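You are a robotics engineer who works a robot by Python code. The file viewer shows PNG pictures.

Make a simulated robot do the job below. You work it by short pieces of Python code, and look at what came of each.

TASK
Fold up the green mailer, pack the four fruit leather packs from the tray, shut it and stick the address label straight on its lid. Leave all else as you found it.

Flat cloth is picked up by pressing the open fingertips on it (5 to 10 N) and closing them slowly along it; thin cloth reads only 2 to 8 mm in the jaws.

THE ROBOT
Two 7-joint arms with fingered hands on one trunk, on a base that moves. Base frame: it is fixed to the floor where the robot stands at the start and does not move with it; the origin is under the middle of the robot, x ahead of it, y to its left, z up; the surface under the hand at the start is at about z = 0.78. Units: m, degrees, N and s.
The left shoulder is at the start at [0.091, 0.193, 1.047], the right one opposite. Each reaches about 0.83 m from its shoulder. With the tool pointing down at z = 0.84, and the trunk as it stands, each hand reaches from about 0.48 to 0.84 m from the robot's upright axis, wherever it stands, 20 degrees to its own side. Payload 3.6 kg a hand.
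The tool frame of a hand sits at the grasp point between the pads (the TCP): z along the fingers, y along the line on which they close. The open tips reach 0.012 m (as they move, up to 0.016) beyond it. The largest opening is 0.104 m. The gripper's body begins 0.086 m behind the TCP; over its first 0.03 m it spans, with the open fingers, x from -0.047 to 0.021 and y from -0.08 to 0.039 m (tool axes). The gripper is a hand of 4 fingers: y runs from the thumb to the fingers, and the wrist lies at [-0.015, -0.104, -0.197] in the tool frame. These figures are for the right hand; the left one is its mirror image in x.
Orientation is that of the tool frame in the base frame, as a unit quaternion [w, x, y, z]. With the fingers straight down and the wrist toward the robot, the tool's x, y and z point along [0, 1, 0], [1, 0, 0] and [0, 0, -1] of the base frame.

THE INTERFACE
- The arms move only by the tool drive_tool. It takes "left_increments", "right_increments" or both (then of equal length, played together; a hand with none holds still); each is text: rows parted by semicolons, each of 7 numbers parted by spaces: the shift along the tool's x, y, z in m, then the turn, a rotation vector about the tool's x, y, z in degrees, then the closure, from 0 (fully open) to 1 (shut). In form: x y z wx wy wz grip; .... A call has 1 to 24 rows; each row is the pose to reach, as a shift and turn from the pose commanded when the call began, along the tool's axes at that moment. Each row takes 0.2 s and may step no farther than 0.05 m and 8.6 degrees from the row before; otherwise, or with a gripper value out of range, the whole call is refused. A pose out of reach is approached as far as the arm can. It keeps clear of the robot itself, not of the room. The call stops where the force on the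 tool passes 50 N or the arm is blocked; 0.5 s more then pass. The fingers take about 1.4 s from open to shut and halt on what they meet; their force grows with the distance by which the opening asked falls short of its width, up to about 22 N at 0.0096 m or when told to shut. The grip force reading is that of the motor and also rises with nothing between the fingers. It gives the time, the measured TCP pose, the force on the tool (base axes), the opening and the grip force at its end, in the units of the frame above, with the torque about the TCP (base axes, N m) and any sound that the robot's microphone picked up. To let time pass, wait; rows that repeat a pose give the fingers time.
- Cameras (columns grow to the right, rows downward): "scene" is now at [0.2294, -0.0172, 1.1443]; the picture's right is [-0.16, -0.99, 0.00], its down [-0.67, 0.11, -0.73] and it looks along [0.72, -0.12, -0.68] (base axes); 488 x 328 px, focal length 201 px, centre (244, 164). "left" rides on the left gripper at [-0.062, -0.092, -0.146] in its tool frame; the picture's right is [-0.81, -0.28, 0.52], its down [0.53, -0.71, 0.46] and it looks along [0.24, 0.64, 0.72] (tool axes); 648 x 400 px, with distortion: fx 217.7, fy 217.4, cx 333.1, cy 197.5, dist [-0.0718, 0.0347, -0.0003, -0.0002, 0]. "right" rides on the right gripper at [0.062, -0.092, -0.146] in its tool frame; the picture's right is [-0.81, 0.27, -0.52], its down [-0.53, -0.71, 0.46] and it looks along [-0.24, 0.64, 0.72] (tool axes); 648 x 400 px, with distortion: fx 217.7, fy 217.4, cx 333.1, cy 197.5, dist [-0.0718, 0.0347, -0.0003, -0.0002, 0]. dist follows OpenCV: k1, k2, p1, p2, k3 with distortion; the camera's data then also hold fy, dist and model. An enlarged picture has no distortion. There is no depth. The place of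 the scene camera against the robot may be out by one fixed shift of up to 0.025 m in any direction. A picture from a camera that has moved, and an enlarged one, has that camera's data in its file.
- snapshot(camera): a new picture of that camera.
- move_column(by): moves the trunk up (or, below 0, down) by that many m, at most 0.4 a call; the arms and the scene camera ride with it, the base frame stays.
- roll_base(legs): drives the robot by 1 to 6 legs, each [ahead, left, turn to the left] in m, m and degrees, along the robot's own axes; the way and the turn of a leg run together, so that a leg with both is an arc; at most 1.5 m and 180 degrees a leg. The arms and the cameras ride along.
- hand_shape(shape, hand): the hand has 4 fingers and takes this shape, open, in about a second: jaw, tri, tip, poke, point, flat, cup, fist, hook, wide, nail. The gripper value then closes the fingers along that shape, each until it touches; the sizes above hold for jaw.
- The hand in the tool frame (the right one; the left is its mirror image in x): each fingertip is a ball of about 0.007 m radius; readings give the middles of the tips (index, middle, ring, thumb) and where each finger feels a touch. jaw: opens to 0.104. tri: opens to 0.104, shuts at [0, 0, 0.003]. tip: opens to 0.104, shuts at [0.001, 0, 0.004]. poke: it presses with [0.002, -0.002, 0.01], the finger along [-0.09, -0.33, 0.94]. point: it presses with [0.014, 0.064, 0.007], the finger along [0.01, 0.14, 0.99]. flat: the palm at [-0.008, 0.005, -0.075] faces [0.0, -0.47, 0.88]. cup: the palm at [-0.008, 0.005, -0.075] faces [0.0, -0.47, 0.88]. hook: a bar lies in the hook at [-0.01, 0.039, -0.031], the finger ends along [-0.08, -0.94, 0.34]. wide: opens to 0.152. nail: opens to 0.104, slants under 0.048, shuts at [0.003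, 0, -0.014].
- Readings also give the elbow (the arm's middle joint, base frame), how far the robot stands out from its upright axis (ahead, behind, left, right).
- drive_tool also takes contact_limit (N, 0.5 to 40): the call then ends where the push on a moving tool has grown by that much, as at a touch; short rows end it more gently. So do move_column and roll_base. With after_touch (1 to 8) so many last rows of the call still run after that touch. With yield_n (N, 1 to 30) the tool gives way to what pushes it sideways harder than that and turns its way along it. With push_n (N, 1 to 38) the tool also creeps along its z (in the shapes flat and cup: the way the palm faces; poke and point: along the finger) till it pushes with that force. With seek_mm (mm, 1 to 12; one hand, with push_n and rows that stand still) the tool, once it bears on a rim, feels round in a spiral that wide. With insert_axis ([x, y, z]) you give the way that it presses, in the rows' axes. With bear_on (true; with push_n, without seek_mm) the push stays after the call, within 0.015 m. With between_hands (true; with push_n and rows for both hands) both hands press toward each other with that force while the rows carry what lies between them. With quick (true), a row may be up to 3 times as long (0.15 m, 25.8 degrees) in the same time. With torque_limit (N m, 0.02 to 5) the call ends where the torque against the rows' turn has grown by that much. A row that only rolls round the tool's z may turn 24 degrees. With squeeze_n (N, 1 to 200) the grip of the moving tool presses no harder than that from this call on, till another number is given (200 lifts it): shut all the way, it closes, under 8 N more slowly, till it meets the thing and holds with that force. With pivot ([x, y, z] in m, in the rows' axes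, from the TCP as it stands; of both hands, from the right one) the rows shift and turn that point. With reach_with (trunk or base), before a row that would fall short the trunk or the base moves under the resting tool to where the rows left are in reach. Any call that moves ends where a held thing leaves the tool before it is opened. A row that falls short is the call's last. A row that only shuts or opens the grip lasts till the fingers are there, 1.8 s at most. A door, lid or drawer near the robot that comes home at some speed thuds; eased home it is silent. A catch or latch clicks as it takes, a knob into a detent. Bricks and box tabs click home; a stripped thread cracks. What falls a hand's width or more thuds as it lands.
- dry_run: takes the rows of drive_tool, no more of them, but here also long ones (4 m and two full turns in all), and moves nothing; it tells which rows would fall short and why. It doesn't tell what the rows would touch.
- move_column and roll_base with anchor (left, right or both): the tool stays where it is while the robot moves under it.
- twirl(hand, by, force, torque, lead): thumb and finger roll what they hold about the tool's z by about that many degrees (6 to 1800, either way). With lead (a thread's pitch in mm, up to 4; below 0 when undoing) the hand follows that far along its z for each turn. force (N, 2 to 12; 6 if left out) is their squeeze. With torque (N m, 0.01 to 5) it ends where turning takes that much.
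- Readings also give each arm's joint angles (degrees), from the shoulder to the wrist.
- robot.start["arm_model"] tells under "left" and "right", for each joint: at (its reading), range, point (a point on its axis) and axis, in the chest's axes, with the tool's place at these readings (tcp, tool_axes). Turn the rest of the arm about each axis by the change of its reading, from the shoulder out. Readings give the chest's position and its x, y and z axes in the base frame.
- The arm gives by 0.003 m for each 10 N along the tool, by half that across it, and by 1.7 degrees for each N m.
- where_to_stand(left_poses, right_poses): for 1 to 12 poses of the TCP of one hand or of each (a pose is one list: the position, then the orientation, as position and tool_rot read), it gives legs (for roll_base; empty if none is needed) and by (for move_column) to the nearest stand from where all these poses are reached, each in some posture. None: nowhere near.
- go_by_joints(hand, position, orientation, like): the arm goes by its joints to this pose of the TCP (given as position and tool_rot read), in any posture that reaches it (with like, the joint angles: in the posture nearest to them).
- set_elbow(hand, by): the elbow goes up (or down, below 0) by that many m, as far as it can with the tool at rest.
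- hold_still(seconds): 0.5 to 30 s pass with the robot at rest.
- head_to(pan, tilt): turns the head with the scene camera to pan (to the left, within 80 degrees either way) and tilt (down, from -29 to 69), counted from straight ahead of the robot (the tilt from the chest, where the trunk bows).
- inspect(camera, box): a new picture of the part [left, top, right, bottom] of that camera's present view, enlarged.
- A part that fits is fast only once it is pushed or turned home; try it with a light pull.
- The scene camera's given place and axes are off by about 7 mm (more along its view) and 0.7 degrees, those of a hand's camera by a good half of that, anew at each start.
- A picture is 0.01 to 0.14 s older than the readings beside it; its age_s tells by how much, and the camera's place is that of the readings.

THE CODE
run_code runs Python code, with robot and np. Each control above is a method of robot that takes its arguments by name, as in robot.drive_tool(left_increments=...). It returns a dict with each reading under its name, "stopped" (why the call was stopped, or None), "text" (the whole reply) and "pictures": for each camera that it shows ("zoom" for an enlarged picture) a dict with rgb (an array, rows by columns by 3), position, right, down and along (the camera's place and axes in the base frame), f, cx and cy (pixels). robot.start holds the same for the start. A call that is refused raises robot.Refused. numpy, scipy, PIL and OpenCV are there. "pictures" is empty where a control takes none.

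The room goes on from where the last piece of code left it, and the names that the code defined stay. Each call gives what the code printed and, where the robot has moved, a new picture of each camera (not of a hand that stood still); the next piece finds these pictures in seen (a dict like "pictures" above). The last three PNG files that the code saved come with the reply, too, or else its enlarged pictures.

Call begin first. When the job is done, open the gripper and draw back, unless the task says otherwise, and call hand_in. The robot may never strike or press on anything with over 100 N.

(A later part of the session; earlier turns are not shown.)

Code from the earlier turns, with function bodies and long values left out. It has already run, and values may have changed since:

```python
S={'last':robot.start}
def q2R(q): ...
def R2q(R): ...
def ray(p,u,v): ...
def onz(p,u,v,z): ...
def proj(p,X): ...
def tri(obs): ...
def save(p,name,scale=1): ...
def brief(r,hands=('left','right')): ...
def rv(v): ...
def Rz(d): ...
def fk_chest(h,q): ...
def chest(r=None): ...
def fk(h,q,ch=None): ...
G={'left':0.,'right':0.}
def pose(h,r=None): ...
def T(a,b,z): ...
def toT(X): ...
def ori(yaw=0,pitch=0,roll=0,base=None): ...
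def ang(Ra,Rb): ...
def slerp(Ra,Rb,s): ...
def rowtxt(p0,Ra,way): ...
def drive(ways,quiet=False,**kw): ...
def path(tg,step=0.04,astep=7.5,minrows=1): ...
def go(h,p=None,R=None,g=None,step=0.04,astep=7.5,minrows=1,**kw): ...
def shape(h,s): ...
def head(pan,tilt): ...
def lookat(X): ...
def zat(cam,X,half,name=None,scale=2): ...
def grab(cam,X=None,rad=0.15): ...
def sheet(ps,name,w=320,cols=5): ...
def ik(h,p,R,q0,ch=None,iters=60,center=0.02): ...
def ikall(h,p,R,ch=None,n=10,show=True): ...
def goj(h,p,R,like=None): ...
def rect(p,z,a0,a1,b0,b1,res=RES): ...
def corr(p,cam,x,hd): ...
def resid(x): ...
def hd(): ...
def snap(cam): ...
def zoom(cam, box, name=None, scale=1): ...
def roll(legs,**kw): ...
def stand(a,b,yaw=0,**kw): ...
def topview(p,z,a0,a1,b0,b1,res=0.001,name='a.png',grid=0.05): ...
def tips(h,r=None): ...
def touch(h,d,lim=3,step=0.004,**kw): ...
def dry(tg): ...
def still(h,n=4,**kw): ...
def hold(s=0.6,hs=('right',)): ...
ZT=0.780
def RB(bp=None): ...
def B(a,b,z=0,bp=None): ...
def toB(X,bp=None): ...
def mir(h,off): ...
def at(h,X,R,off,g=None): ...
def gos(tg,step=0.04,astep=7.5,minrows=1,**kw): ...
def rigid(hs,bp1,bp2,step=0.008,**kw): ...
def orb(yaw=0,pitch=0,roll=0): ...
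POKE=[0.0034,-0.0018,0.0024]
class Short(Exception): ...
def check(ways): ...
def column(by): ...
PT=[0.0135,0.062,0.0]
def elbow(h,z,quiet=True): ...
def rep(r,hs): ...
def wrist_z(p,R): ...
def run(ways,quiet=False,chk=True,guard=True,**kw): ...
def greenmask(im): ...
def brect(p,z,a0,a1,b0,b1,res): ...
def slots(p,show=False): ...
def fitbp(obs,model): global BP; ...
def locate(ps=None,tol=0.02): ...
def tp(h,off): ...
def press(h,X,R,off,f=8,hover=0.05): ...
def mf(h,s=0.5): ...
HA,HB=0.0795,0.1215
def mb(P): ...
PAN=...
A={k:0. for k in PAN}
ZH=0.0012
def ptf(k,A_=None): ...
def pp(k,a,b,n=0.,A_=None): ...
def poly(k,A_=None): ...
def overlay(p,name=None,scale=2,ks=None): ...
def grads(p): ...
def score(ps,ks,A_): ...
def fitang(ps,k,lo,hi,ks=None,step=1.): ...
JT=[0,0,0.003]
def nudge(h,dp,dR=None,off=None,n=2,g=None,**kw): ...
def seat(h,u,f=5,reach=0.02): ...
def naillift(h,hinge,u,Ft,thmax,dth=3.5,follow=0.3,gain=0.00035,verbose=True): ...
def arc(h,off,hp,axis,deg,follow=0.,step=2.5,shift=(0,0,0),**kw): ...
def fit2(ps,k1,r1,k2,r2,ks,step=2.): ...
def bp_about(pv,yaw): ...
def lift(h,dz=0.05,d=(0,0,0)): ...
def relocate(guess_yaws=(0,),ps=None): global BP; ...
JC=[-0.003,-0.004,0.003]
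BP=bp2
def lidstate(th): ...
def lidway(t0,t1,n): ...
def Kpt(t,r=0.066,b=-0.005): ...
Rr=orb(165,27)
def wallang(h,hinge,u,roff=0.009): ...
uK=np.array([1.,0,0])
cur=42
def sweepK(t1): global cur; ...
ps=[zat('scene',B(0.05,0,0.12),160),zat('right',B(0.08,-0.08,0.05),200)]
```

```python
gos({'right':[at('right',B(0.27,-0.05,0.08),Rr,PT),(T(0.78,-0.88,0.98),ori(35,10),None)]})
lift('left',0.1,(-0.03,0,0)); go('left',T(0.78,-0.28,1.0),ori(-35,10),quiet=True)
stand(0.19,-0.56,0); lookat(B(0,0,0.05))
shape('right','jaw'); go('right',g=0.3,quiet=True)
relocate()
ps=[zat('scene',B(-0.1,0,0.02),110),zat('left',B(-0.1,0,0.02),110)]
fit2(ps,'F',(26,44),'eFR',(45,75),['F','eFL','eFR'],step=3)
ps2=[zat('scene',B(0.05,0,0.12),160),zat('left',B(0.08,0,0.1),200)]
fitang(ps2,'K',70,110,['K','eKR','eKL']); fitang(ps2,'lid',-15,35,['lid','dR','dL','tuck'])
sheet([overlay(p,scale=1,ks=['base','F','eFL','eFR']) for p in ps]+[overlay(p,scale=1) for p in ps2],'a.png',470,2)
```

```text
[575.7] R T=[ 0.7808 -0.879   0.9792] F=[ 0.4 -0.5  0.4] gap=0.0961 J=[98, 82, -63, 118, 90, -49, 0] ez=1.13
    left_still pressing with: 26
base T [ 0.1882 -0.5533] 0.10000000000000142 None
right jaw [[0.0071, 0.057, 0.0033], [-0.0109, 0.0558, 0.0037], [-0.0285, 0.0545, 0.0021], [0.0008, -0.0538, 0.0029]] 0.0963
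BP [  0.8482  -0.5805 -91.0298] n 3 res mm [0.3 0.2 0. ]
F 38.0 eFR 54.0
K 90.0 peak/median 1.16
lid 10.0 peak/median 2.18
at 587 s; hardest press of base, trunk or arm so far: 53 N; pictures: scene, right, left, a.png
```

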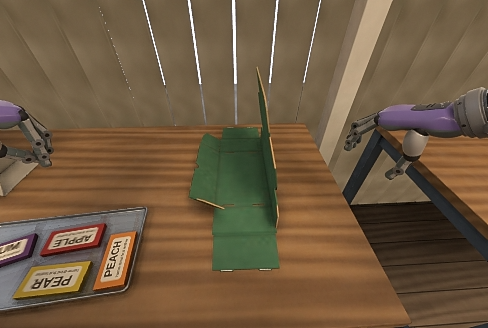

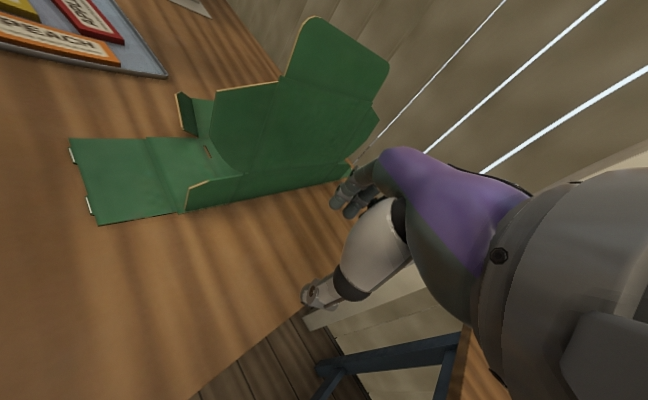

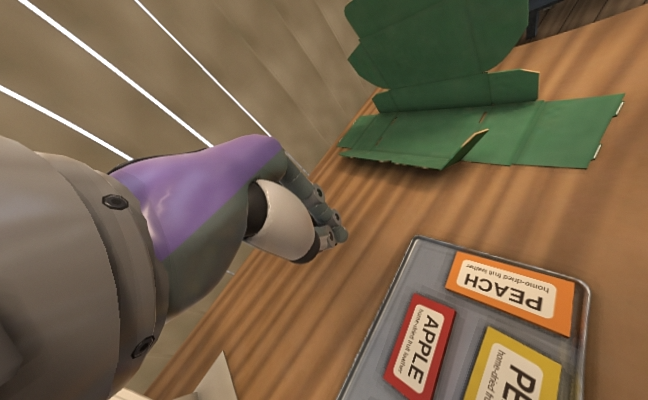

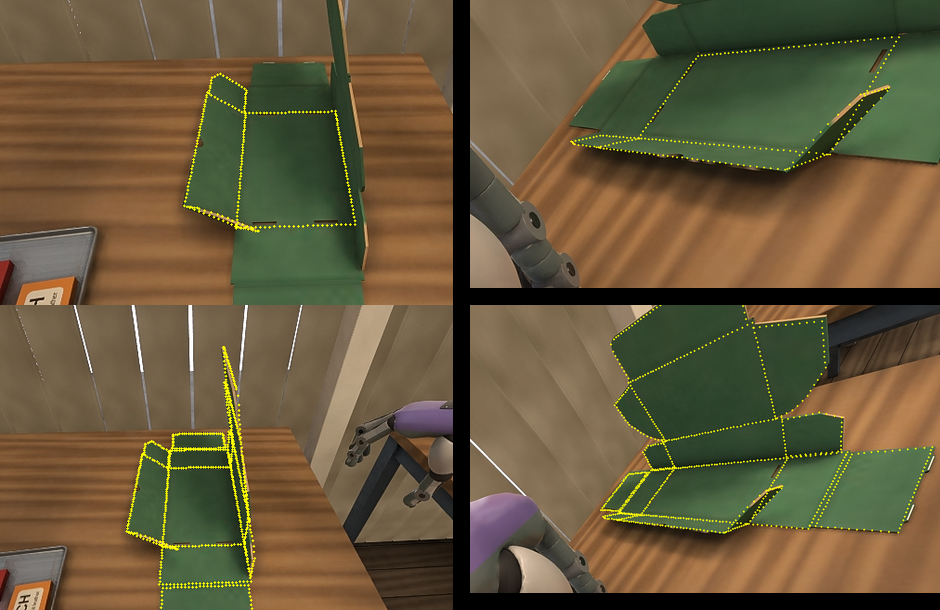

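```python
def hand_spheres(h,p,R,tipsT=None,q=None):
    sp=[]; tipsT=np.array(S['last'][h+'_fingertips'] if tipsT is None else tipsT)
    def seg(a,b,r,nm,n=4):
        for s in np.linspace(0,1,n): sp.append((p+R@((1-s)*np.array(a)+s*np.array(b)),r,nm))
    seg(mir(h,[-0.012,-0.075,-0.17]),mir(h,[-0.012,0.015,-0.105]),0.034,'palm')
    seg(mir(h,[0.062,-0.10,-0.155]),mir(h,[0.062,-0.10,-0.155]),0.03,'cam',1)
    seg(mir(h,[0,-0.035,-0.11]),mir(h,[0,-0.04,-0.06])*0.8+0.2*tipsT[3]*[1,1,0]+[0,0,-0.012],0.017,'thbase',3)
    for i,x in enumerate((0.008,-0.011,-0.03)): seg(mir(h,[x,0.035,-0.088]),mir(h,[x,0.035,-0.088])*0.45+0.55*tipsT[i]+[0,0.008,0],0.01,'fing',3)
    if q is not None:
        _,_,pts,_=fk(h,q); sp.append((pts[5],0.052,'wrist')); sp.append((pts[3],0.07,'elbow'))
        for s in (0.15,0.45,0.7): sp.append((pts[4]*(1-s)+pts[5]*s,0.064,'forearm'))
    else: sp.append((p+R@mir(h,[-0.015,-0.104,-0.197]),0.05,'wrist'))
    return sp
def mailer_pts(ks=None,A_=None):
    out=[];nm=[]
    for k in ks or PAN:
        P_=poly(k,A_); c=P_.mean(0)
        for i in range(len(P_)):
            e=np.linspace(P_[i],P_[(i+1)%len(P_)],max(2,int(np.linalg.norm(P_[i]-P_[(i+1)%len(P_)])/0.01)))
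            for s in (0,0.25,0.5,0.75): out.append(e*(1-s)+c*s); nm+= [k]*len(e)
    return np.vstack(out),nm
def clear(h,keys,ks=None,A_=None,tipsT=None,every=2):
    way=path({h:keys})[h]; M,nm=mailer_pts(ks,A_); q=S['last'][h+'_joint angles']; best=(9,); mm=99
    for i,(p,R,g) in enumerate(way):
        if i%every and i!=len(way)-1: continue
        q,e,m,el=ik(h,p,R,q,iters=14,center=0.005); mm=min(mm,m if e<0.004 else -1)
        for c,r,n in hand_spheres(h,p,R,tipsT,q):
            d=np.linalg.norm(M-c,axis=1); j=d.argmin()
            if d[j]-r<best[0]: best=(round(float(d[j]-r),3),n,nm[j],f'{i}/{len(way)}')
    print(h,'clearance',best,'joint margin',round(mm)); return best[0]
A.update({'F':36,'K':91,'lid':9}); A2={**A,'eFR':64}
X=pp('eFR',-0.128,-0.158,A_=A2); Rr=orb(74,17)
stand(0.07,-0.56,0)
keys=[(T(0.62,-0.7,0.98),ori(20,10),None),(T(0.62,-0.48,0.95),ori(0,15),None)]
if clear('right',keys)>0.01: gos({'right':keys})
stand(0.19,-0.53,0,anchor='right')
keys=[at('right',B(*(X+[0,-0.012,0.08])),Rr,JC),at('right',B(*(X+[0,-0.008,0])),Rr,JC)]
clear('right',keys,ks=['K','lid','dR','tuck','eKR'])
```

```text
base T [ 0.0706 -0.5624] 0.10000000000000142 None
right clearance (0.031, 'fing', 'dR', '6/10') joint margin 17
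[592.7] R T=[ 0.6211 -0.4789  0.9504] F=[-0.2  0.4 -0.1] gap=0.0741 J=[103, 9, -78, 104, 23, -99, 80] ez=1.06 touch=m
base T [ 0.1915 -0.5325] 0.20000000000000107 None
right clearance (0.039, 'forearm', 'dR', '5/6') joint margin 1
at 596 s; hardest press of base, trunk or arm so far: 53 N; pictures: scene, right, left
```

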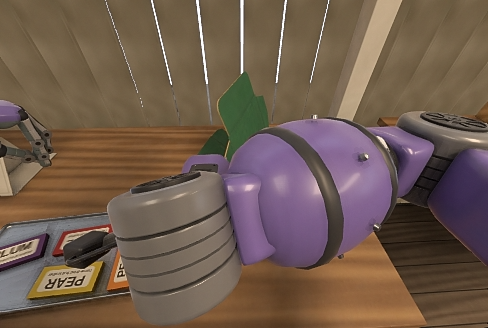

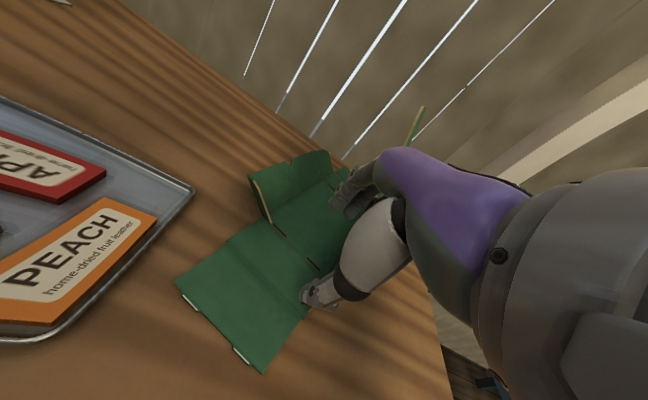

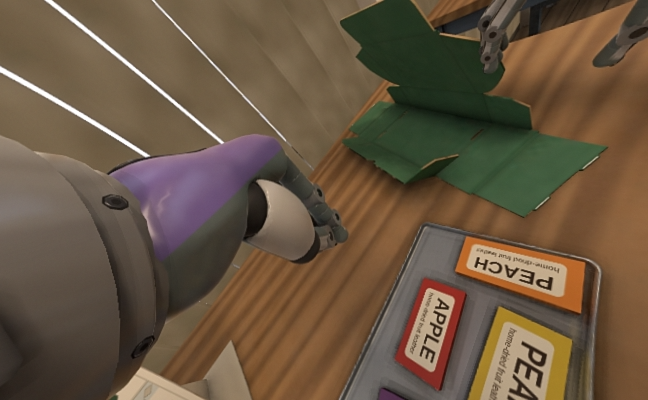

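```python
print(S['last']['right_position'],toT(S['last']['right_position']),S['last']['right_joint angles'])
gos({'right':keys},step=0.02)
gos({'right':[at('right',B(*X),Rr,JC,0.6)]},step=0.003,quiet=True)
go('right',g=1.0,squeeze_n=20); hold(0.6,('right',)); print(S['last']['right_grip_force'],S['last'].get('right_touch'))
nudge('right',[0,0,0.002])
bp2=[0.85,-0.59,-50]
rigid(('right',),BP,bp2,step=0.008); BP=bp2
bp2=[0.84,-0.63,1]
rigid(('right',),BP,bp2,step=0.008); BP=bp2
go('right',g=0.35,quiet=True); lift('right',0.1,(-0.01,-0.01,0))
gos({'right':[(T(0.72,-0.86,0.97),ori(40,5),None)]})
stand(0.25,-0.61,0); lookat(B(0,0,0.04)); relocate()
p=zat('scene',B(0.0,0,0.1),190); overlay(p,'a.png',1.6);
```

```text
[0.4787, -0.6218, 0.9502] [ 0.6217 -0.4789  0.9502] [108.7, 12.7, -86.9, 130.1, 30.3, -115.5, 100.5]
[598.8] R T=[ 0.7105 -0.4784  0.8395] F=[-0.3  0.4  0.4] gap=0.0741 J=[108, 6, -103, 102, 26, -103, 115] ez=1.07
[602.0] R T=[ 0.7158 -0.4762  0.8441] Fm=[ 0. -0.  0.] gap=0.0 J=[108, 6, -103, 101, 26, -103, 115] ez=1.07
[602.6] R T=[ 0.7158 -0.4762  0.8441] Fm=[-0.2  0.2 -0.3] gap=0.0 J=[108, 6, -103, 101, 26, -103, 115] ez=1.07
19.8 None
[608.5] R T=[ 0.6798 -0.5965  0.8454] F=[ 0.1 -0.1  0.5] gap=0.0 J=[120, 48, -120, 129, 9, -55, 94] ez=1.12
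[614.6] R T=[ 0.7393 -0.7656  0.8474] F=[-0.7 -0.3  0.3] gap=0.0 J=[129, 55, -132, 77, -7, 48, 77] ez=1.15
[619.8] R T=[ 0.7174 -0.861   0.9685] F=[ 1.   0.2 -0.5] gap=0.0656 J=[148, 78, -120, 99, -67, 48, 153] ez=1.17
base T [ 0.2516 -0.6043] 0.10000000000000142 None
no pattern []
at 623 s; hardest press of base, trunk or arm so far: 53 N; pictures: scene, right, left, a.png
```

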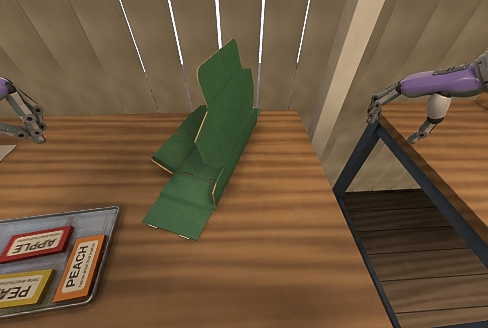

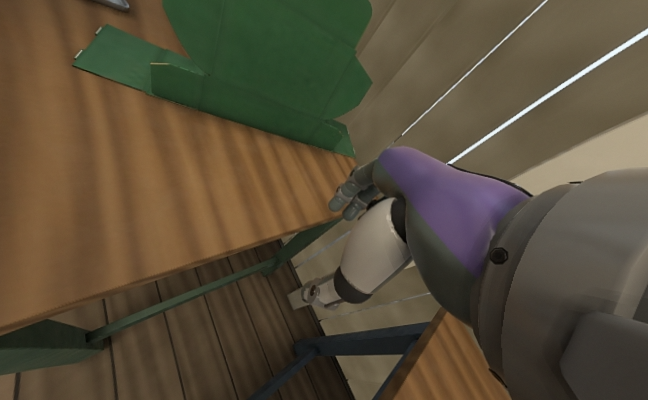

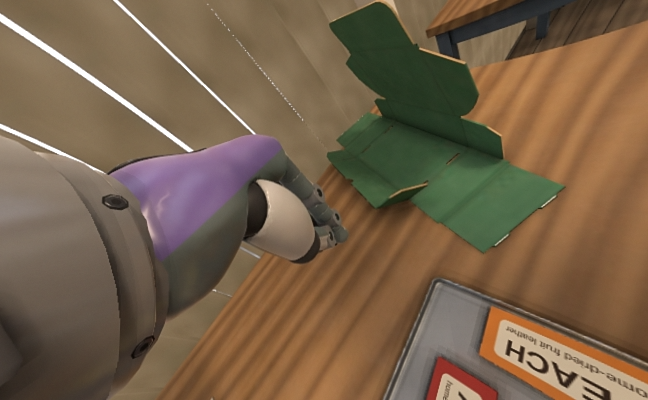

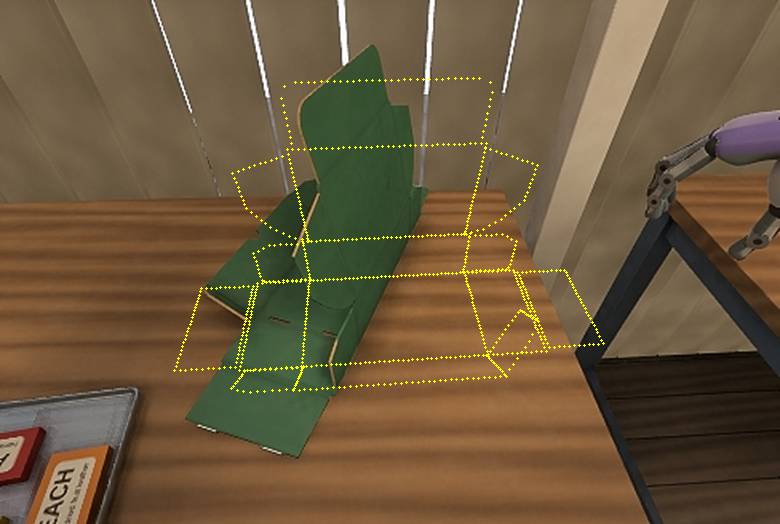

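```python
print(toT(onz(p,280/1.6,320/1.6,ZT)),toT(onz(p,332/1.6,333/1.6,ZT)))
s1=toT(onz(p,280/1.6,320/1.6,ZT));s2=toT(onz(p,332/1.6,333/1.6,ZT)); yw=np.degrees(np.arctan2(*(s2-s1)[[1,0]])); c=(s1+s2)/2+Rz(yw)@[0,0.116,0]; BP=[c[0],c[1],yw]; print(BP)
locate([zat('scene',B(0,0),90),zat('left',B(0,0),110)])
ps=[zat('scene',B(-0.1,0,0.02),110),zat('left',B(-0.1,0,0.02),110)]
fit2(ps,'F',(26,50),'eFR',(45,75),['F','eFL','eFR'],step=3)
ps2=[zat('scene',B(0.05,0,0.12),160),zat('left',B(0.08,0,0.1),200),zat('right',B(0.08,0,0.1),200)]
fitang(ps2,'K',70,110,['K','eKR','eKL']); fitang(ps2,'lid',-15,35,['lid','dR','dL','tuck']); fitang(ps2,'dR',-15,35); fitang(ps2,'eKR',-15,35)
sheet([overlay(p,scale=1,ks=['base','F','eFL','eFR']) for p in ps]+[overlay(p,scale=1) for p in ps2],'a.png',470,3)
```

```text
[ 0.8406 -0.4716  0.78  ] [ 0.8127 -0.546   0.78  ]
[np.float64(0.9352428597803589), np.float64(-0.5495194745536365), np.float64(-110.56098256457817)]
BP [   0.9311   -0.5558 -112.6863] n 5 res mm [5.2 3.2 3.6 3.6 1.4]
F 35.0 eFR 51.0
K 92.0 peak/median 1.18
lid 10.0 peak/median 1.8
dR -2.0 peak/median 2.45
eKR -1.0 peak/median 1.57
at 623 s; hardest press of base, trunk or arm so far: 53 N; pictures: a.png
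```

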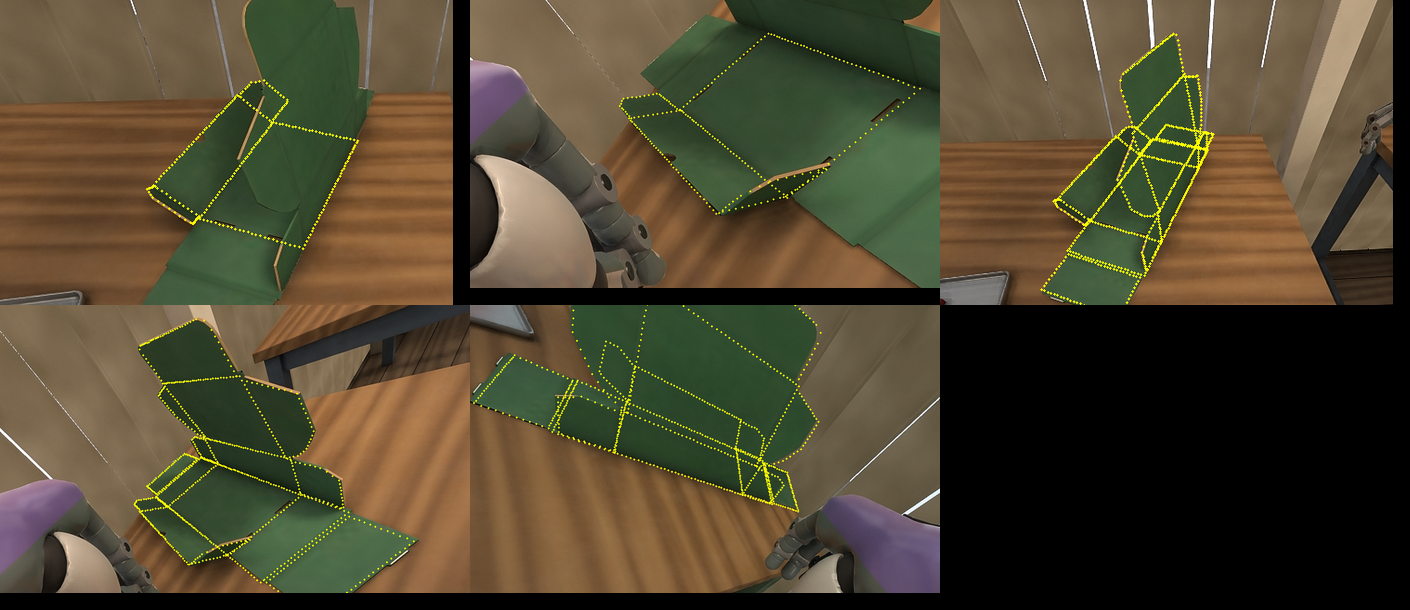

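```python
_hs=hand_spheres
def hand_spheres(h,p,R,tipsT=None,q=None):
    sp=_hs(h,p,R,tipsT,q); tt=np.array(S['last'][h+'_fingertips'] if tipsT is None else tipsT)
    return sp+[(p+R@t,0.008,'tip') for t in tt]
locate([zat('scene',B(0,0),90)])
A['F']=36; A2={**A,'eFR':62}
X=pp('eFR',-0.122,-0.163,A_=A2); Rl=orb(74,17); print(X)
go('left',g=0.3,quiet=True); hold(0.5,())
keys=[at('left',B(*(X+[0,-0.012,0.09])),Rl,JC),at('left',B(*(X+[0,-0.008,0])),Rl,JC)]
assert clear('left',keys,ks=['K','lid','dR','tuck','eKR'])>0.01
gos({'left':keys},step=0.02)
gos({'left':[at('left',B(*X),Rl,JC,0.6)]},step=0.003,quiet=True)
go('left',g=1.0,squeeze_n=20); hold(0.6,('left',)); print(S['last'].get('left_touch'))
sheet([zat('scene',B(*X),60),zat('left',B(*X),90)],'a.png',480,2)
```

```text
BP [   0.9305   -0.5509 -111.6791] n 2 res mm [3. 3.]
[-0.0913 -0.1399  0.0573]
left clearance (0.11, 'fing', 'lid', '4/8') joint margin 33
[628.4] L T=[ 0.827  -0.4136  0.8412] F=[0.1 0.9 0. ] gap=0.0724 J=[84, 61, -68, 101, 72, -29, 0] ez=1.04
[632.0] L T=[ 0.8345 -0.4194  0.8412] Fm=[-0.  -0.   0.1] gap=0.0 J=[84, 60, -68, 100, 72, -29, -1] ez=1.04 touch=imrt
[632.7] L T=[ 0.8353 -0.4192  0.8421] Fm=[ 0.3 -0.1  1.1] gap=0.0 J=[84, 60, -68, 100, 72, -29, -1] ez=1.04 touch=imrt
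[[-0.0068, -0.0024, 0.0043], [0.0115, -0.0029, 0.0033], [0.0282, -0.0046, 0.0004], [-0.0001, -0.0064, 0.0014]]
at 633 s; hardest press of base, trunk or arm so far: 53 N; pictures: scene, left, a.png
```

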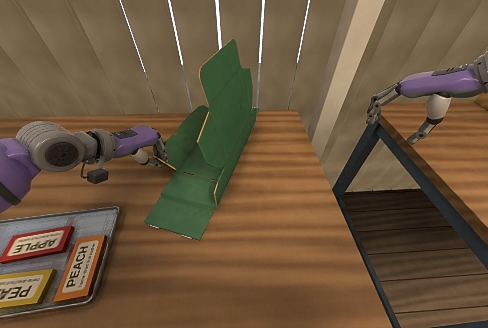

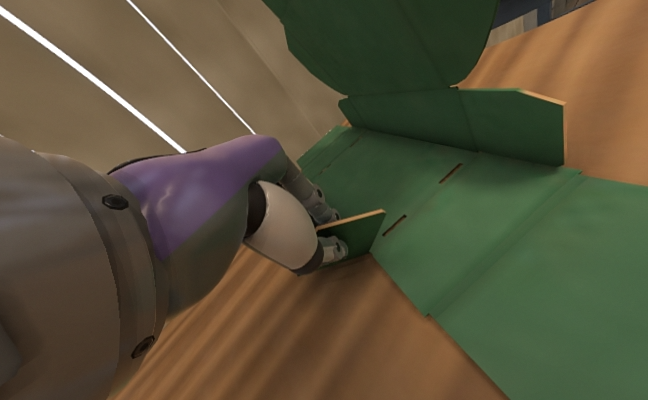

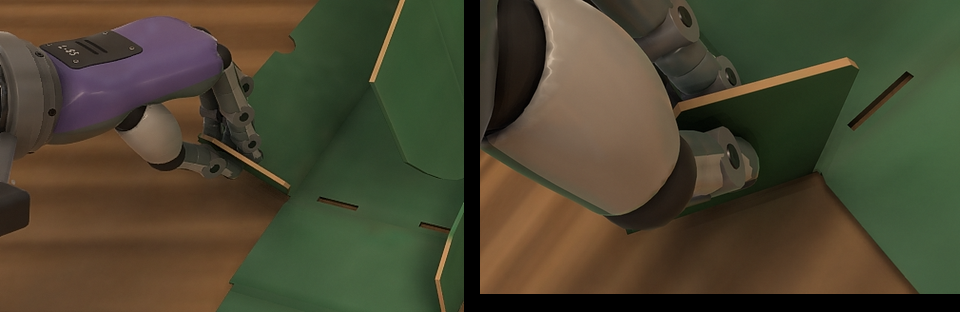

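```python
nudge('left',[0,0,0.002])
bp2=[0.935,-0.49,-62]
rigid(('left',),BP,bp2,step=0.008); BP=bp2
go('left',g=0.35,quiet=True); lift('left',0.09,(-0.01,-0.01,0))
keys=[(T(0.72,-0.35,0.95),ori(-15,12),None),(T(0.76,-0.22,0.98),ori(-35,10),None)]
clear('left',keys); gos({'left':keys})
lookat(B(0,0,0.04)); relocate()
p=zat('scene',B(0.0,0,0.1),150); overlay(p,'a.png',1.4);
```

```text
[639.1] L T=[ 0.77   -0.479   0.8427] F=[-0.   0.4  0.1] gap=0.0 J=[68, 39, -60, 125, 1, -92, 73] ez=0.94 touch=imrt
left clearance (0.071, 'tip', 'eFR', '0/8') joint margin 6
[646.6] L T=[ 0.7593 -0.2203  0.9827] F=[0.2 0.5 0.8] gap=0.0679 J=[109, 88, -75, 99, 112, -52, -31] ez=1.14
BP [  0.9316  -0.5048 -64.9821] n 3 res mm [0.4 0.2 0.6]
at 648 s; hardest press of base, trunk or arm so far: 53 N; pictures: scene, left, a.png
```

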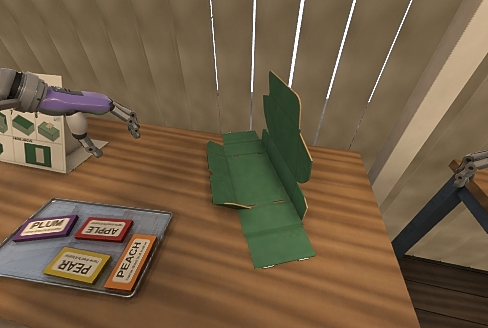

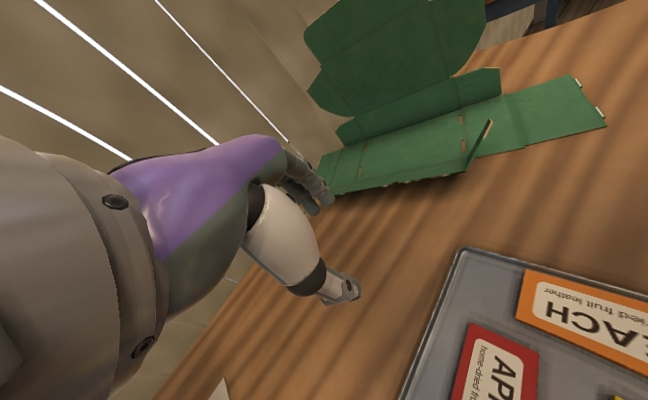

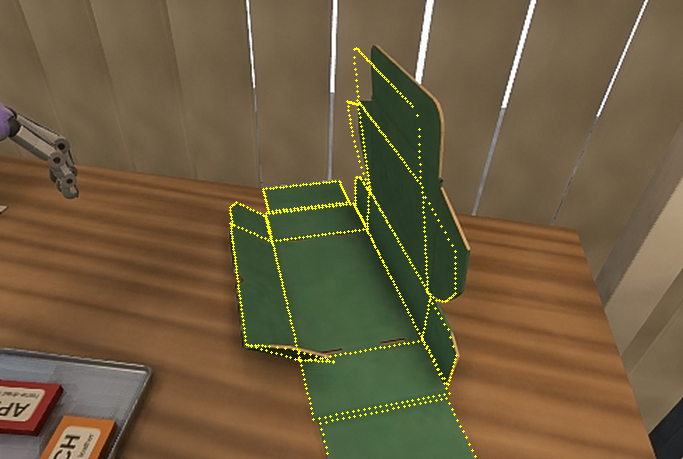

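```python
EZ=1.01
def posture(h,p,R,ez=1.08):
    best=None
    for q0 in ([95,55,-70,110,60,-55,20],[100,40,-90,110,40,-70,60],[90,75,-60,110,100,-50,-30]):
        q,e,m,el=ik(h,p,R,q0,center=0.005)
        if e<0.003 and q[5]<0:
            c=abs(el[2]-ez)*300+max(0,25-m)
            if best is None or c<best[0]: best=(c,q,m,el)
    print('like',np.round(best[1]),round(best[2]),toT(best[3])); return best[1]
stand(0.19,-0.58,0); lookat(B(0,0,0.04))
p_,R_=T(0.68,-0.84,1.0),ori(30,10)
goj('right',p_,R_,posture('right',p_,R_))
relocate()
ps2=[zat('scene',B(0.05,0,0.12),160),zat('left',B(0.08,0,0.1),200),zat('right',B(0.08,0,0.1),200)]
fit2(ps2,'K',(82,96),'lid',(-4,16),['K','eKR','eKL','lid','dR','dL','tuck'],step=2)
ps=[zat('scene',B(-0.1,0,0.02),110),zat('left',B(-0.1,0,0.02),110)]
fit2(ps,'F',(27,45),'eFR',(42,75),['F','eFL','eFR'],step=3)
A2={**A,'eFR':62}; X=pp('eFR',-0.128,-0.158,A_=A2); Rr=orb(74,17)
keys=[(T(0.64,-0.68,0.93),ori(20,15),None),at('right',B(*(X+[0,-0.012,0.08])),Rr,JC),at('right',B(*(X+[0,-0.008,0])),Rr,JC)]
assert clear('right',keys,ks=['K','lid','dR','tuck','eKR'])>0.02
gos({'right':keys},step=0.03)
gos({'right':[at('right',B(*X),Rr,JC,0.6)]},step=0.003,quiet=True)
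go('right',g=1.0,squeeze_n=20); hold(0.6,('right',)); print(S['last'].get('right_touch'))
sheet([overlay(p,scale=1) for p in ps2],'a.png',400,3)
```

```text
base T [ 0.1886 -0.5815] 0.20000000000000107 None
like [ 96.  82. -56. 122.  84. -54.  12.] 22 [ 0.3325 -1.0801  1.1232]
[654.2] R T=[ 0.6787 -0.8401  0.9971] F=[-0.6  0.8 -0.8] gap=0.0656 J=[100, 82, -59, 122, 85, -54, 12] ez=1.12
BP [  0.9301  -0.5044 -64.5134] n 3 res mm [1.4 0.2 1.2]
K 86.0 lid 12.0
F 33.0 eFR 54.0
right clearance (0.072, 'fing', 'dR', '6/14') joint margin 0
[660.2] R T=[ 0.7592 -0.4708  0.8429] F=[0.2 0.1 0.4] gap=0.0656 J=[92, 9, -81, 95, 10, -80, 75] ez=0.99
[665.1] R T=[ 0.7647 -0.4688  0.8388] Fm=[0.1 0.3 0.1] gap=0.0 J=[107, 8, -99, 93, 21, -74, 91] ez=1.05 touch=imrt
[665.7] R T=[ 0.7648 -0.4687  0.839 ] Fm=[0.1 0.4 0.1] gap=0.0 J=[107, 8, -99, 93, 21, -74, 91] ez=1.05 touch=imrt
[[0.0045, -0.0004, 0.0036], [-0.0114, -0.0019, 0.0033], [-0.0266, -0.0023, 0.0007], [-0.0006, -0.0036, 0.0019]]
at 666 s; hardest press of base, trunk or arm so far: 53 N; pictures: scene, right, left, a.png
```

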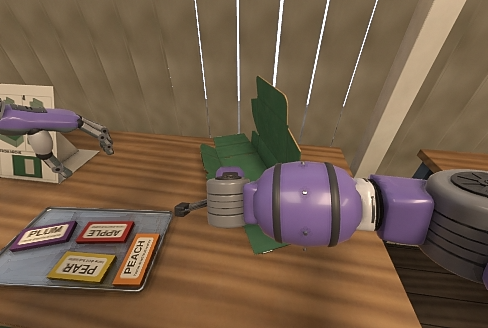

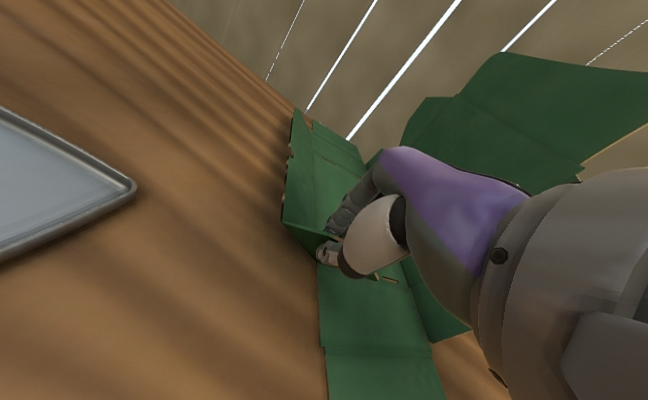

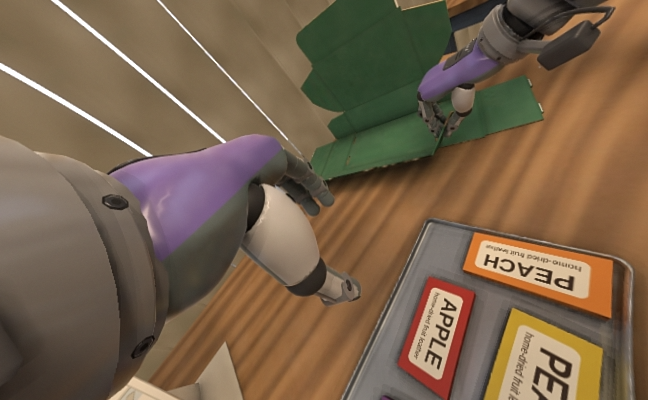

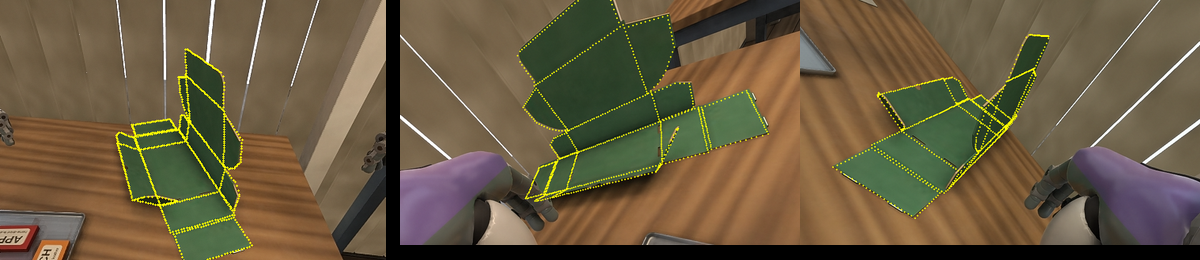

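```python
nudge('right',[0,0,0.002])
bp2=[0.87,-0.57,-32]
rigid(('right',),BP,bp2,step=0.008); BP=bp2
bp2=[0.84,-0.63,1]
rigid(('right',),BP,bp2,step=0.008); BP=bp2
go('right',g=0.35,quiet=True); lift('right',0.1,(-0.01,-0.01,0))
p_,R_=T(0.70,-0.88,0.97),ori(40,8)
gos({'right':[(p_,R_,None)]})
if S['last']['right_joint angles'][5]>-15: goj('right',p_+[0,0,0.02],R_,posture('right',p_+[0,0,0.02],R_))
stand(0.25,-0.61,0); lookat(B(0,0,0.04)); relocate()
ps2=[zat('scene',B(0.05,0,0.12),160),zat('left',B(0.08,0,0.1),200),zat('right',B(0.08,0,0.1),200)]
fit2(ps2,'K',(80,96),'lid',(-4,16),['K','eKR','eKL','lid','dR','dL','tuck'],step=2)
sheet([overlay(p,scale=1) for p in ps2],'a.png',480,3)
```

```text
[671.5] R T=[ 0.7092 -0.627   0.841 ] F=[0.3 0.1 0.5] gap=0.0 J=[116, 49, -110, 117, 24, -31, 66] ez=1.10 touch=imrt
[676.3] R T=[ 0.738  -0.7656  0.841 ] F=[-0.5 -0.1 -0.2] gap=0.0 J=[138, 47, -144, 84, 8, 40, 69] ez=1.17 touch=imrt
[682.0] R T=[ 0.6999 -0.881   0.9685] F=[-0.5  0.2 -0.5] gap=0.0678 J=[164, 78, -136, 108, -68, 42, 158] ez=1.17
like [ 96.  79. -54. 107. 100. -58. -16.] 37 [ 0.3441 -1.0756  1.1123]
[686.0] R T=[ 0.7007 -0.8789  0.9889] F=[0.  0.3 0.1] gap=0.0679 J=[95, 80, -53, 108, 100, -58, -15] ez=1.11
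base T [ 0.2458 -0.6126] 0.10000000000000142 None
BP [ 0.8545 -0.6466 -6.6861] n 4 res mm [0.3 0.4 0.2 0.3]
K 90.0 lid 4.0
at 689 s; hardest press of base, trunk or arm so far: 53 N; pictures: scene, right, left, a.png
```

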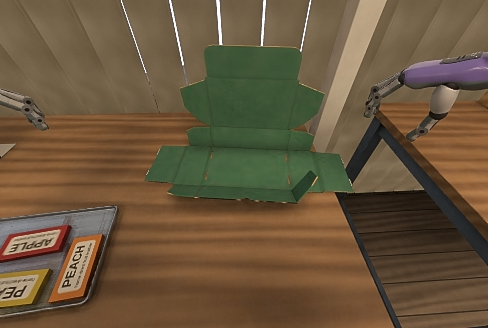

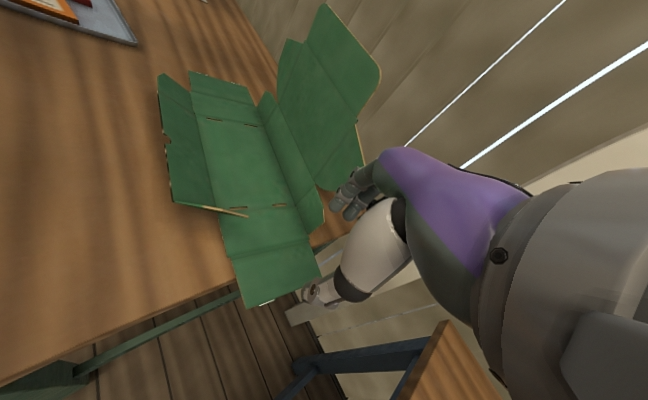

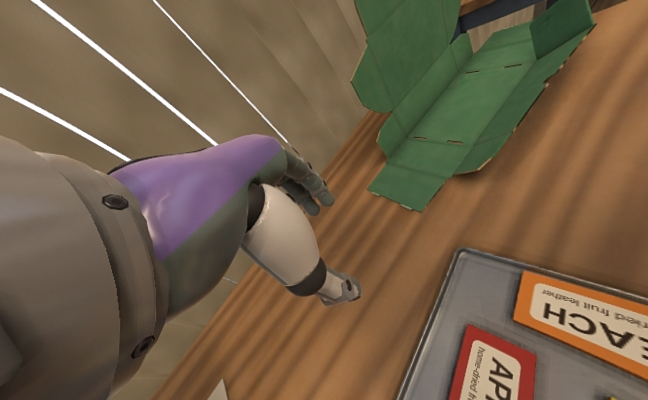

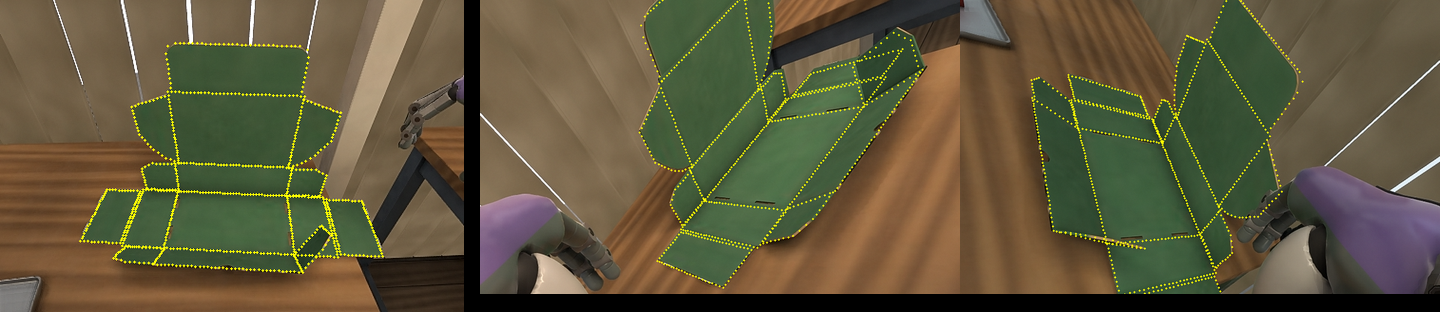

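```python
go('left',g=1.0,quiet=True); shape('right','poke'); hold(0.5,())
Rl=orb(-78,3)
keys=[at('left',B(-0.01,0.1,0.16),Rl,JT),at('left',B(-0.002,0.0,0.10),Rl,JT),at('left',B(-0.002,0.0,0.015),Rl,JT)]
assert clear('left',keys,ks=['K','lid','dL','tuck','eKL','F','eFL'])>0.0
gos({'left':keys[:2]},quiet=True); press('left',B(-0.002,0.0,0.0),Rl,JT,f=20)
ps=[zat('scene',B(-0.1,-0.1,0.02),70),zat('right',B(-0.1,-0.1,0.02),110)]
fit2(ps,'F',(27,45),'eFR',(42,75),['F','eFR'],step=3)
Rr=orb(35,0)
def Ept(t): return B(*pp('eFR',-0.126,-0.172,0.008,{**A,'eFR':t}))
keys=[at('right',Ept(A['eFR']+15)+[0,0,0.07],Rr,POKE),at('right',Ept(A['eFR']+15),Rr,POKE)]
clear('right',keys); gos({'right':keys},quiet=True)
run({'right':[at('right',Ept(t),Rr,POKE,G['right']) for t in np.linspace(A['eFR']+15,-6,26)[1:]]})
print(mf('right',2),mf('right',10),mf('right',12),S['last'].get('right_touch'))
ps=[zat('scene',B(-0.1,-0.1,0.02),70),zat('right',B(-0.1,-0.1,0.02),110)]
A['eFR']=0
sheet([overlay(p,scale=1,ks=['F','eFR']) for p in ps],'a.png',480,2)
```

```text
right poke [[0.002, 0.0033, 0.0037], [-0.0092, -0.0028, -0.0418], [-0.0251, -0.0064, -0.0502], [0.0124, 0.0009, -0.0378]] 0.0
left clearance (0.026, 'palm', 'lid', '10/15') joint margin 37
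[700.5] L T=[ 0.8517 -0.6473  0.7932] F=[ 0.5 -0.2  2.1] gap=0.0001 J=[104, 14, -86, 54, 110, -54, -57] ez=1.04
   STOP stopped in row 5 (left hand): the force on the tool changed by as much as was asked; the commanded pose now li
[701.9] L T=[ 0.8518 -0.6484  0.7924] Fm=[-1.4  1.2 14.9] gap=0.0001 J=[103, 13, -86, 53, 110, -54, -58] ez=1.04
    left_still pressing with: 20
F 33.0 eFR 54.0
right clearance (0.015, 'tip', 'eFR', '5/6') joint margin 23
[710.6] R T=[ 0.7218 -0.8073  0.8103] F=[ 0.1 -0.9  2. ] gap=0.0 J=[78, 68, -65, 122, 51, -52, 31] ez=1.04 touch=i
    left_still pressing with: 20
[ 0.5782 -0.213   1.08  ] [ 0.4734 -0.0286  0.7   ] [ 0.5994 -0.0757  0.91  ] [[0.0058, -0.0007, 0.0097], None, None, None]
at 735 s; hardest press of base, trunk or arm so far: 53 N; pictures: scene, right, left, a.png
```

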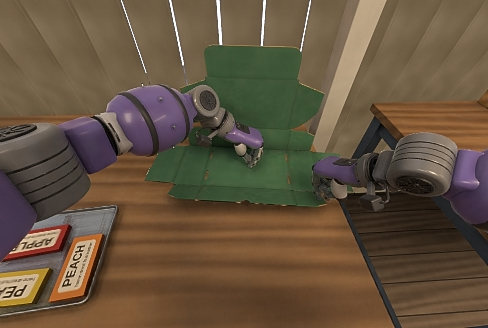

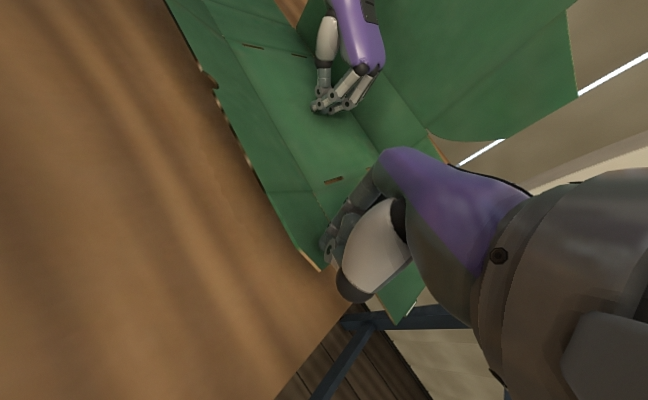

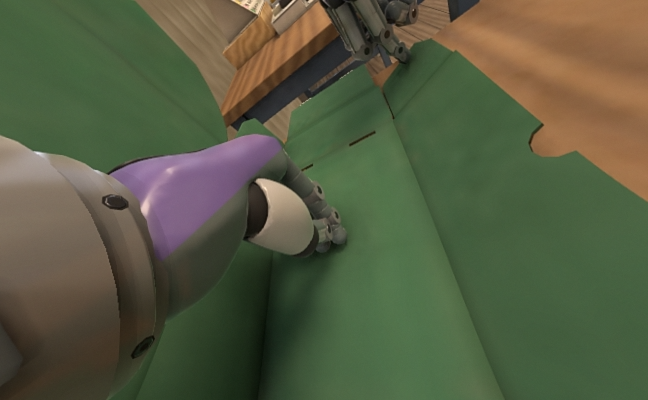

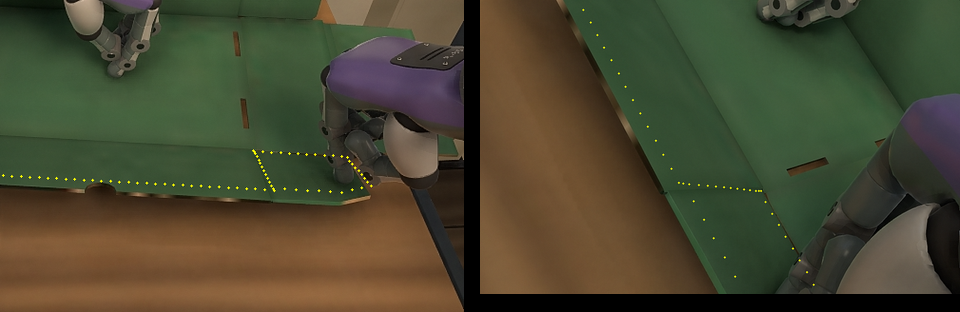

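```python
lift('right',0.09,(0.005,0.0,0)); gos({'right':[(B(-0.15,-0.24,0.16),orb(45,10),None)]},quiet=True)
ps=[zat('scene',B(-0.1,-0.1,0.02),70),zat('right',B(-0.1,-0.1,0.02),110),zat('left',B(-0.1,-0.1,0.02),100)]
fit2(ps,'F',(21,42),'eFR',(0,39),['F','eFR'],step=3)
sheet([overlay(p,scale=1,ks=['F','eFR']) for p in ps],'a.png',480,3)
```

```text
F 30.0 eFR 6.0
at 737 s; hardest press of base, trunk or arm so far: 53 N; pictures: scene, right, a.png
```

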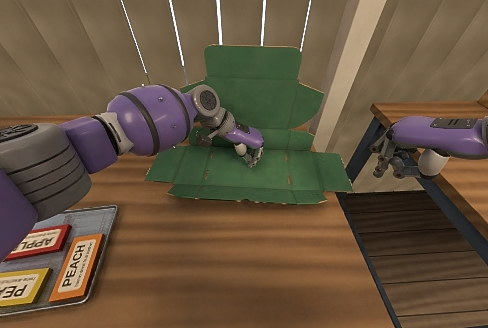

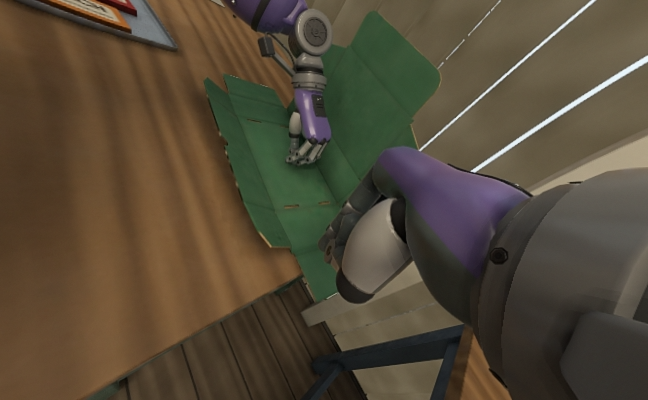

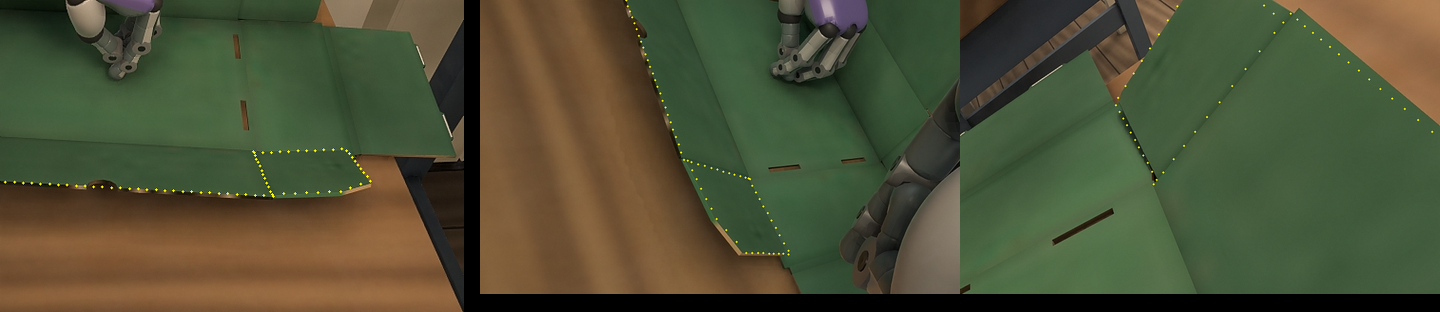

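```python
shape('right','point')
def Fpt(t,r=0.062,b=-0.03): return B(*pp('F',-HA-r,b,-0.009,{**A,'F':t}))
Rr=orb(35,22)
keys=[at('right',B(-0.185,-0.05,0.09),Rr,PT),at('right',B(-0.17,-0.03,0.022),Rr,PT),at('right',B(-0.14,-0.03,0.026),Rr,PT),at('right',Fpt(55),Rr,PT)]
clear('right',keys[:2]); gos({'right':keys[:2]},step=0.03); gos({'right':keys[2:]},step=0.005)
uF=np.array([-1.,0,0]); cur=55
def sweepF(t1):
    global cur
    n=max(2,int(abs(t1-cur)/2.5)); run({'right':[at('right',Fpt(t),Rr,PT,G['right']) for t in np.linspace(cur,t1,n+1)[1:]]},quiet=True); cur=t1
for t in (70,90,104,114):
    sweepF(t); mf('right',1.0); print(t,wallang('right',HA,uF),S['last'].get('right_touch') and S['last']['right_touch'][0])
for s in (5,10,10):
    mf('right',s); print('hold',s,wallang('right',HA,uF))
A['F']=113
ps=[zat('scene',B(-0.05,0,0.04),120),zat('left',B(-0.05,-0.1,0.04),150)]
sheet([overlay(p,scale=1.3,ks=['base','F','eFR','eFL']) for p in ps],'a.png',600,2)
```

```text
right point [[0.0144, 0.0626, 0.0029], [-0.0105, -0.0084, -0.0527], [-0.0256, -0.0099, -0.0591], [0.0182, 0.0339, -0.0276]] 0.0
right clearance (0.023, 'tip', 'F', '6/7') joint margin -1
Traceback (most recent call last):
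  File "code76", line 6, in <module>
    clear('right',keys[:2]); gos({'right':keys[:2]},step=0.03); gos({'right':keys[2:]},step=0.005)
                             ~~~^^^^^^^^^^^^^^^^^^^^^^^^^^^^^^
  File "code24", line 15, in gos
    def gos(tg,step=0.04,astep=7.5,minrows=1,**kw): return run(path(tg,step,astep,minrows),**kw)
                                                           ~~~^^^^^^^^^^^^^^^^^^^^^^^^^^^^^^^^^^
  File "code32", line 24, in run
    if t: raise Short(t[:700])
          ^^^^^^^^^^^^^^^^^^^^
Short: right hand would fall short: row 4, 5, 6, 7, 8, 9, 10 (row 4: joint 4 at its end (1 is at the shoulder); short by 0.026 m and 2.0 degrees; another posture of the arm reaches the last pose; with reach_with the robot looks for a place from which the rows are in reach)
right fingertips at the last pose, as now bent (base frame): [[0.489, -0.806, 0.801], [0.412, -0.85, 0.825], [0.412, -0.866, 0.831], [0.453, -0.811, 0.817]]
at 739 s; hardest press of base, trunk or arm so far: 53 N; pictures: scene
```

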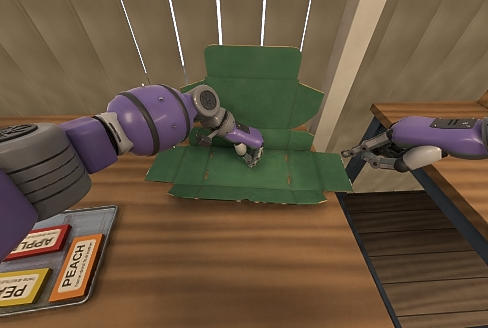

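```python
Rr=orb(58,12)
keys=[at('right',B(-0.175,-0.06,0.08),Rr,PT),at('right',B(-0.168,-0.03,0.022),Rr,PT),at('right',B(-0.14,-0.03,0.028),Rr,PT),at('right',Fpt(58),Rr,PT)]
clear('right',keys[:2]); gos({'right':keys[:2]},step=0.03); gos({'right':keys[2:]},step=0.005)
uF=np.array([-1.,0,0]); cur=58
def sweepF(t1):
    global cur
    n=max(2,int(abs(t1-cur)/2.5)); run({'right':[at('right',Fpt(t),Rr,PT,G['right']) for t in np.linspace(cur,t1,n+1)[1:]]},quiet=True); cur=t1
for t in (70,90,104,114):
    sweepF(t); mf('right',1.0); print(t,wallang('right',HA,uF),S['last'].get('right_touch') and S['last']['right_touch'][0])
for s in (5,10,10):
    mf('right',s); print('hold',s,wallang('right',HA,uF))
A['F']=113
ps=[zat('scene',B(-0.05,0,0.04),120),zat('left',B(-0.05,-0.1,0.04),150)]
sheet([overlay(p,scale=1.3,ks=['base','F','eFR','eFL']) for p in ps],'a.png',600,2)
```

```text
right clearance (0.022, 'tip', 'F', '6/7') joint margin 7
[741.6] R T=[ 0.6571 -0.7143  0.7873] F=[0.5 0.9 0.4] gap=0.0 J=[69, 66, -70, 130, 42, -35, 20] ez=1.02
    left_still pressing with: 20
[744.4] R T=[ 0.7002 -0.7167  0.8168] F=[-3.   1.1 -0.6] gap=0.0961 J=[78, 64, -69, 124, 56, -36, 11] ez=1.03 touch=i
    left_still pressing with: 20
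70 (72.0, 0.187) [0.0067, 0.0638, -0.0181]
90 (90.2, 0.238) [0.0096, 0.068, 0.0047]
104 (102.8, 0.197) [0.0113, 0.07, 0.0051]
114 (113.6, 0.267) [0.0108, 0.0688, 0.0044]
hold 5 (114.3, 0.204)
hold 10 (114.5, 0.142)
hold 10 (114.4, 0.132)
at 779 s; hardest press of base, trunk or arm so far: 53 N; pictures: scene, right, a.png
```

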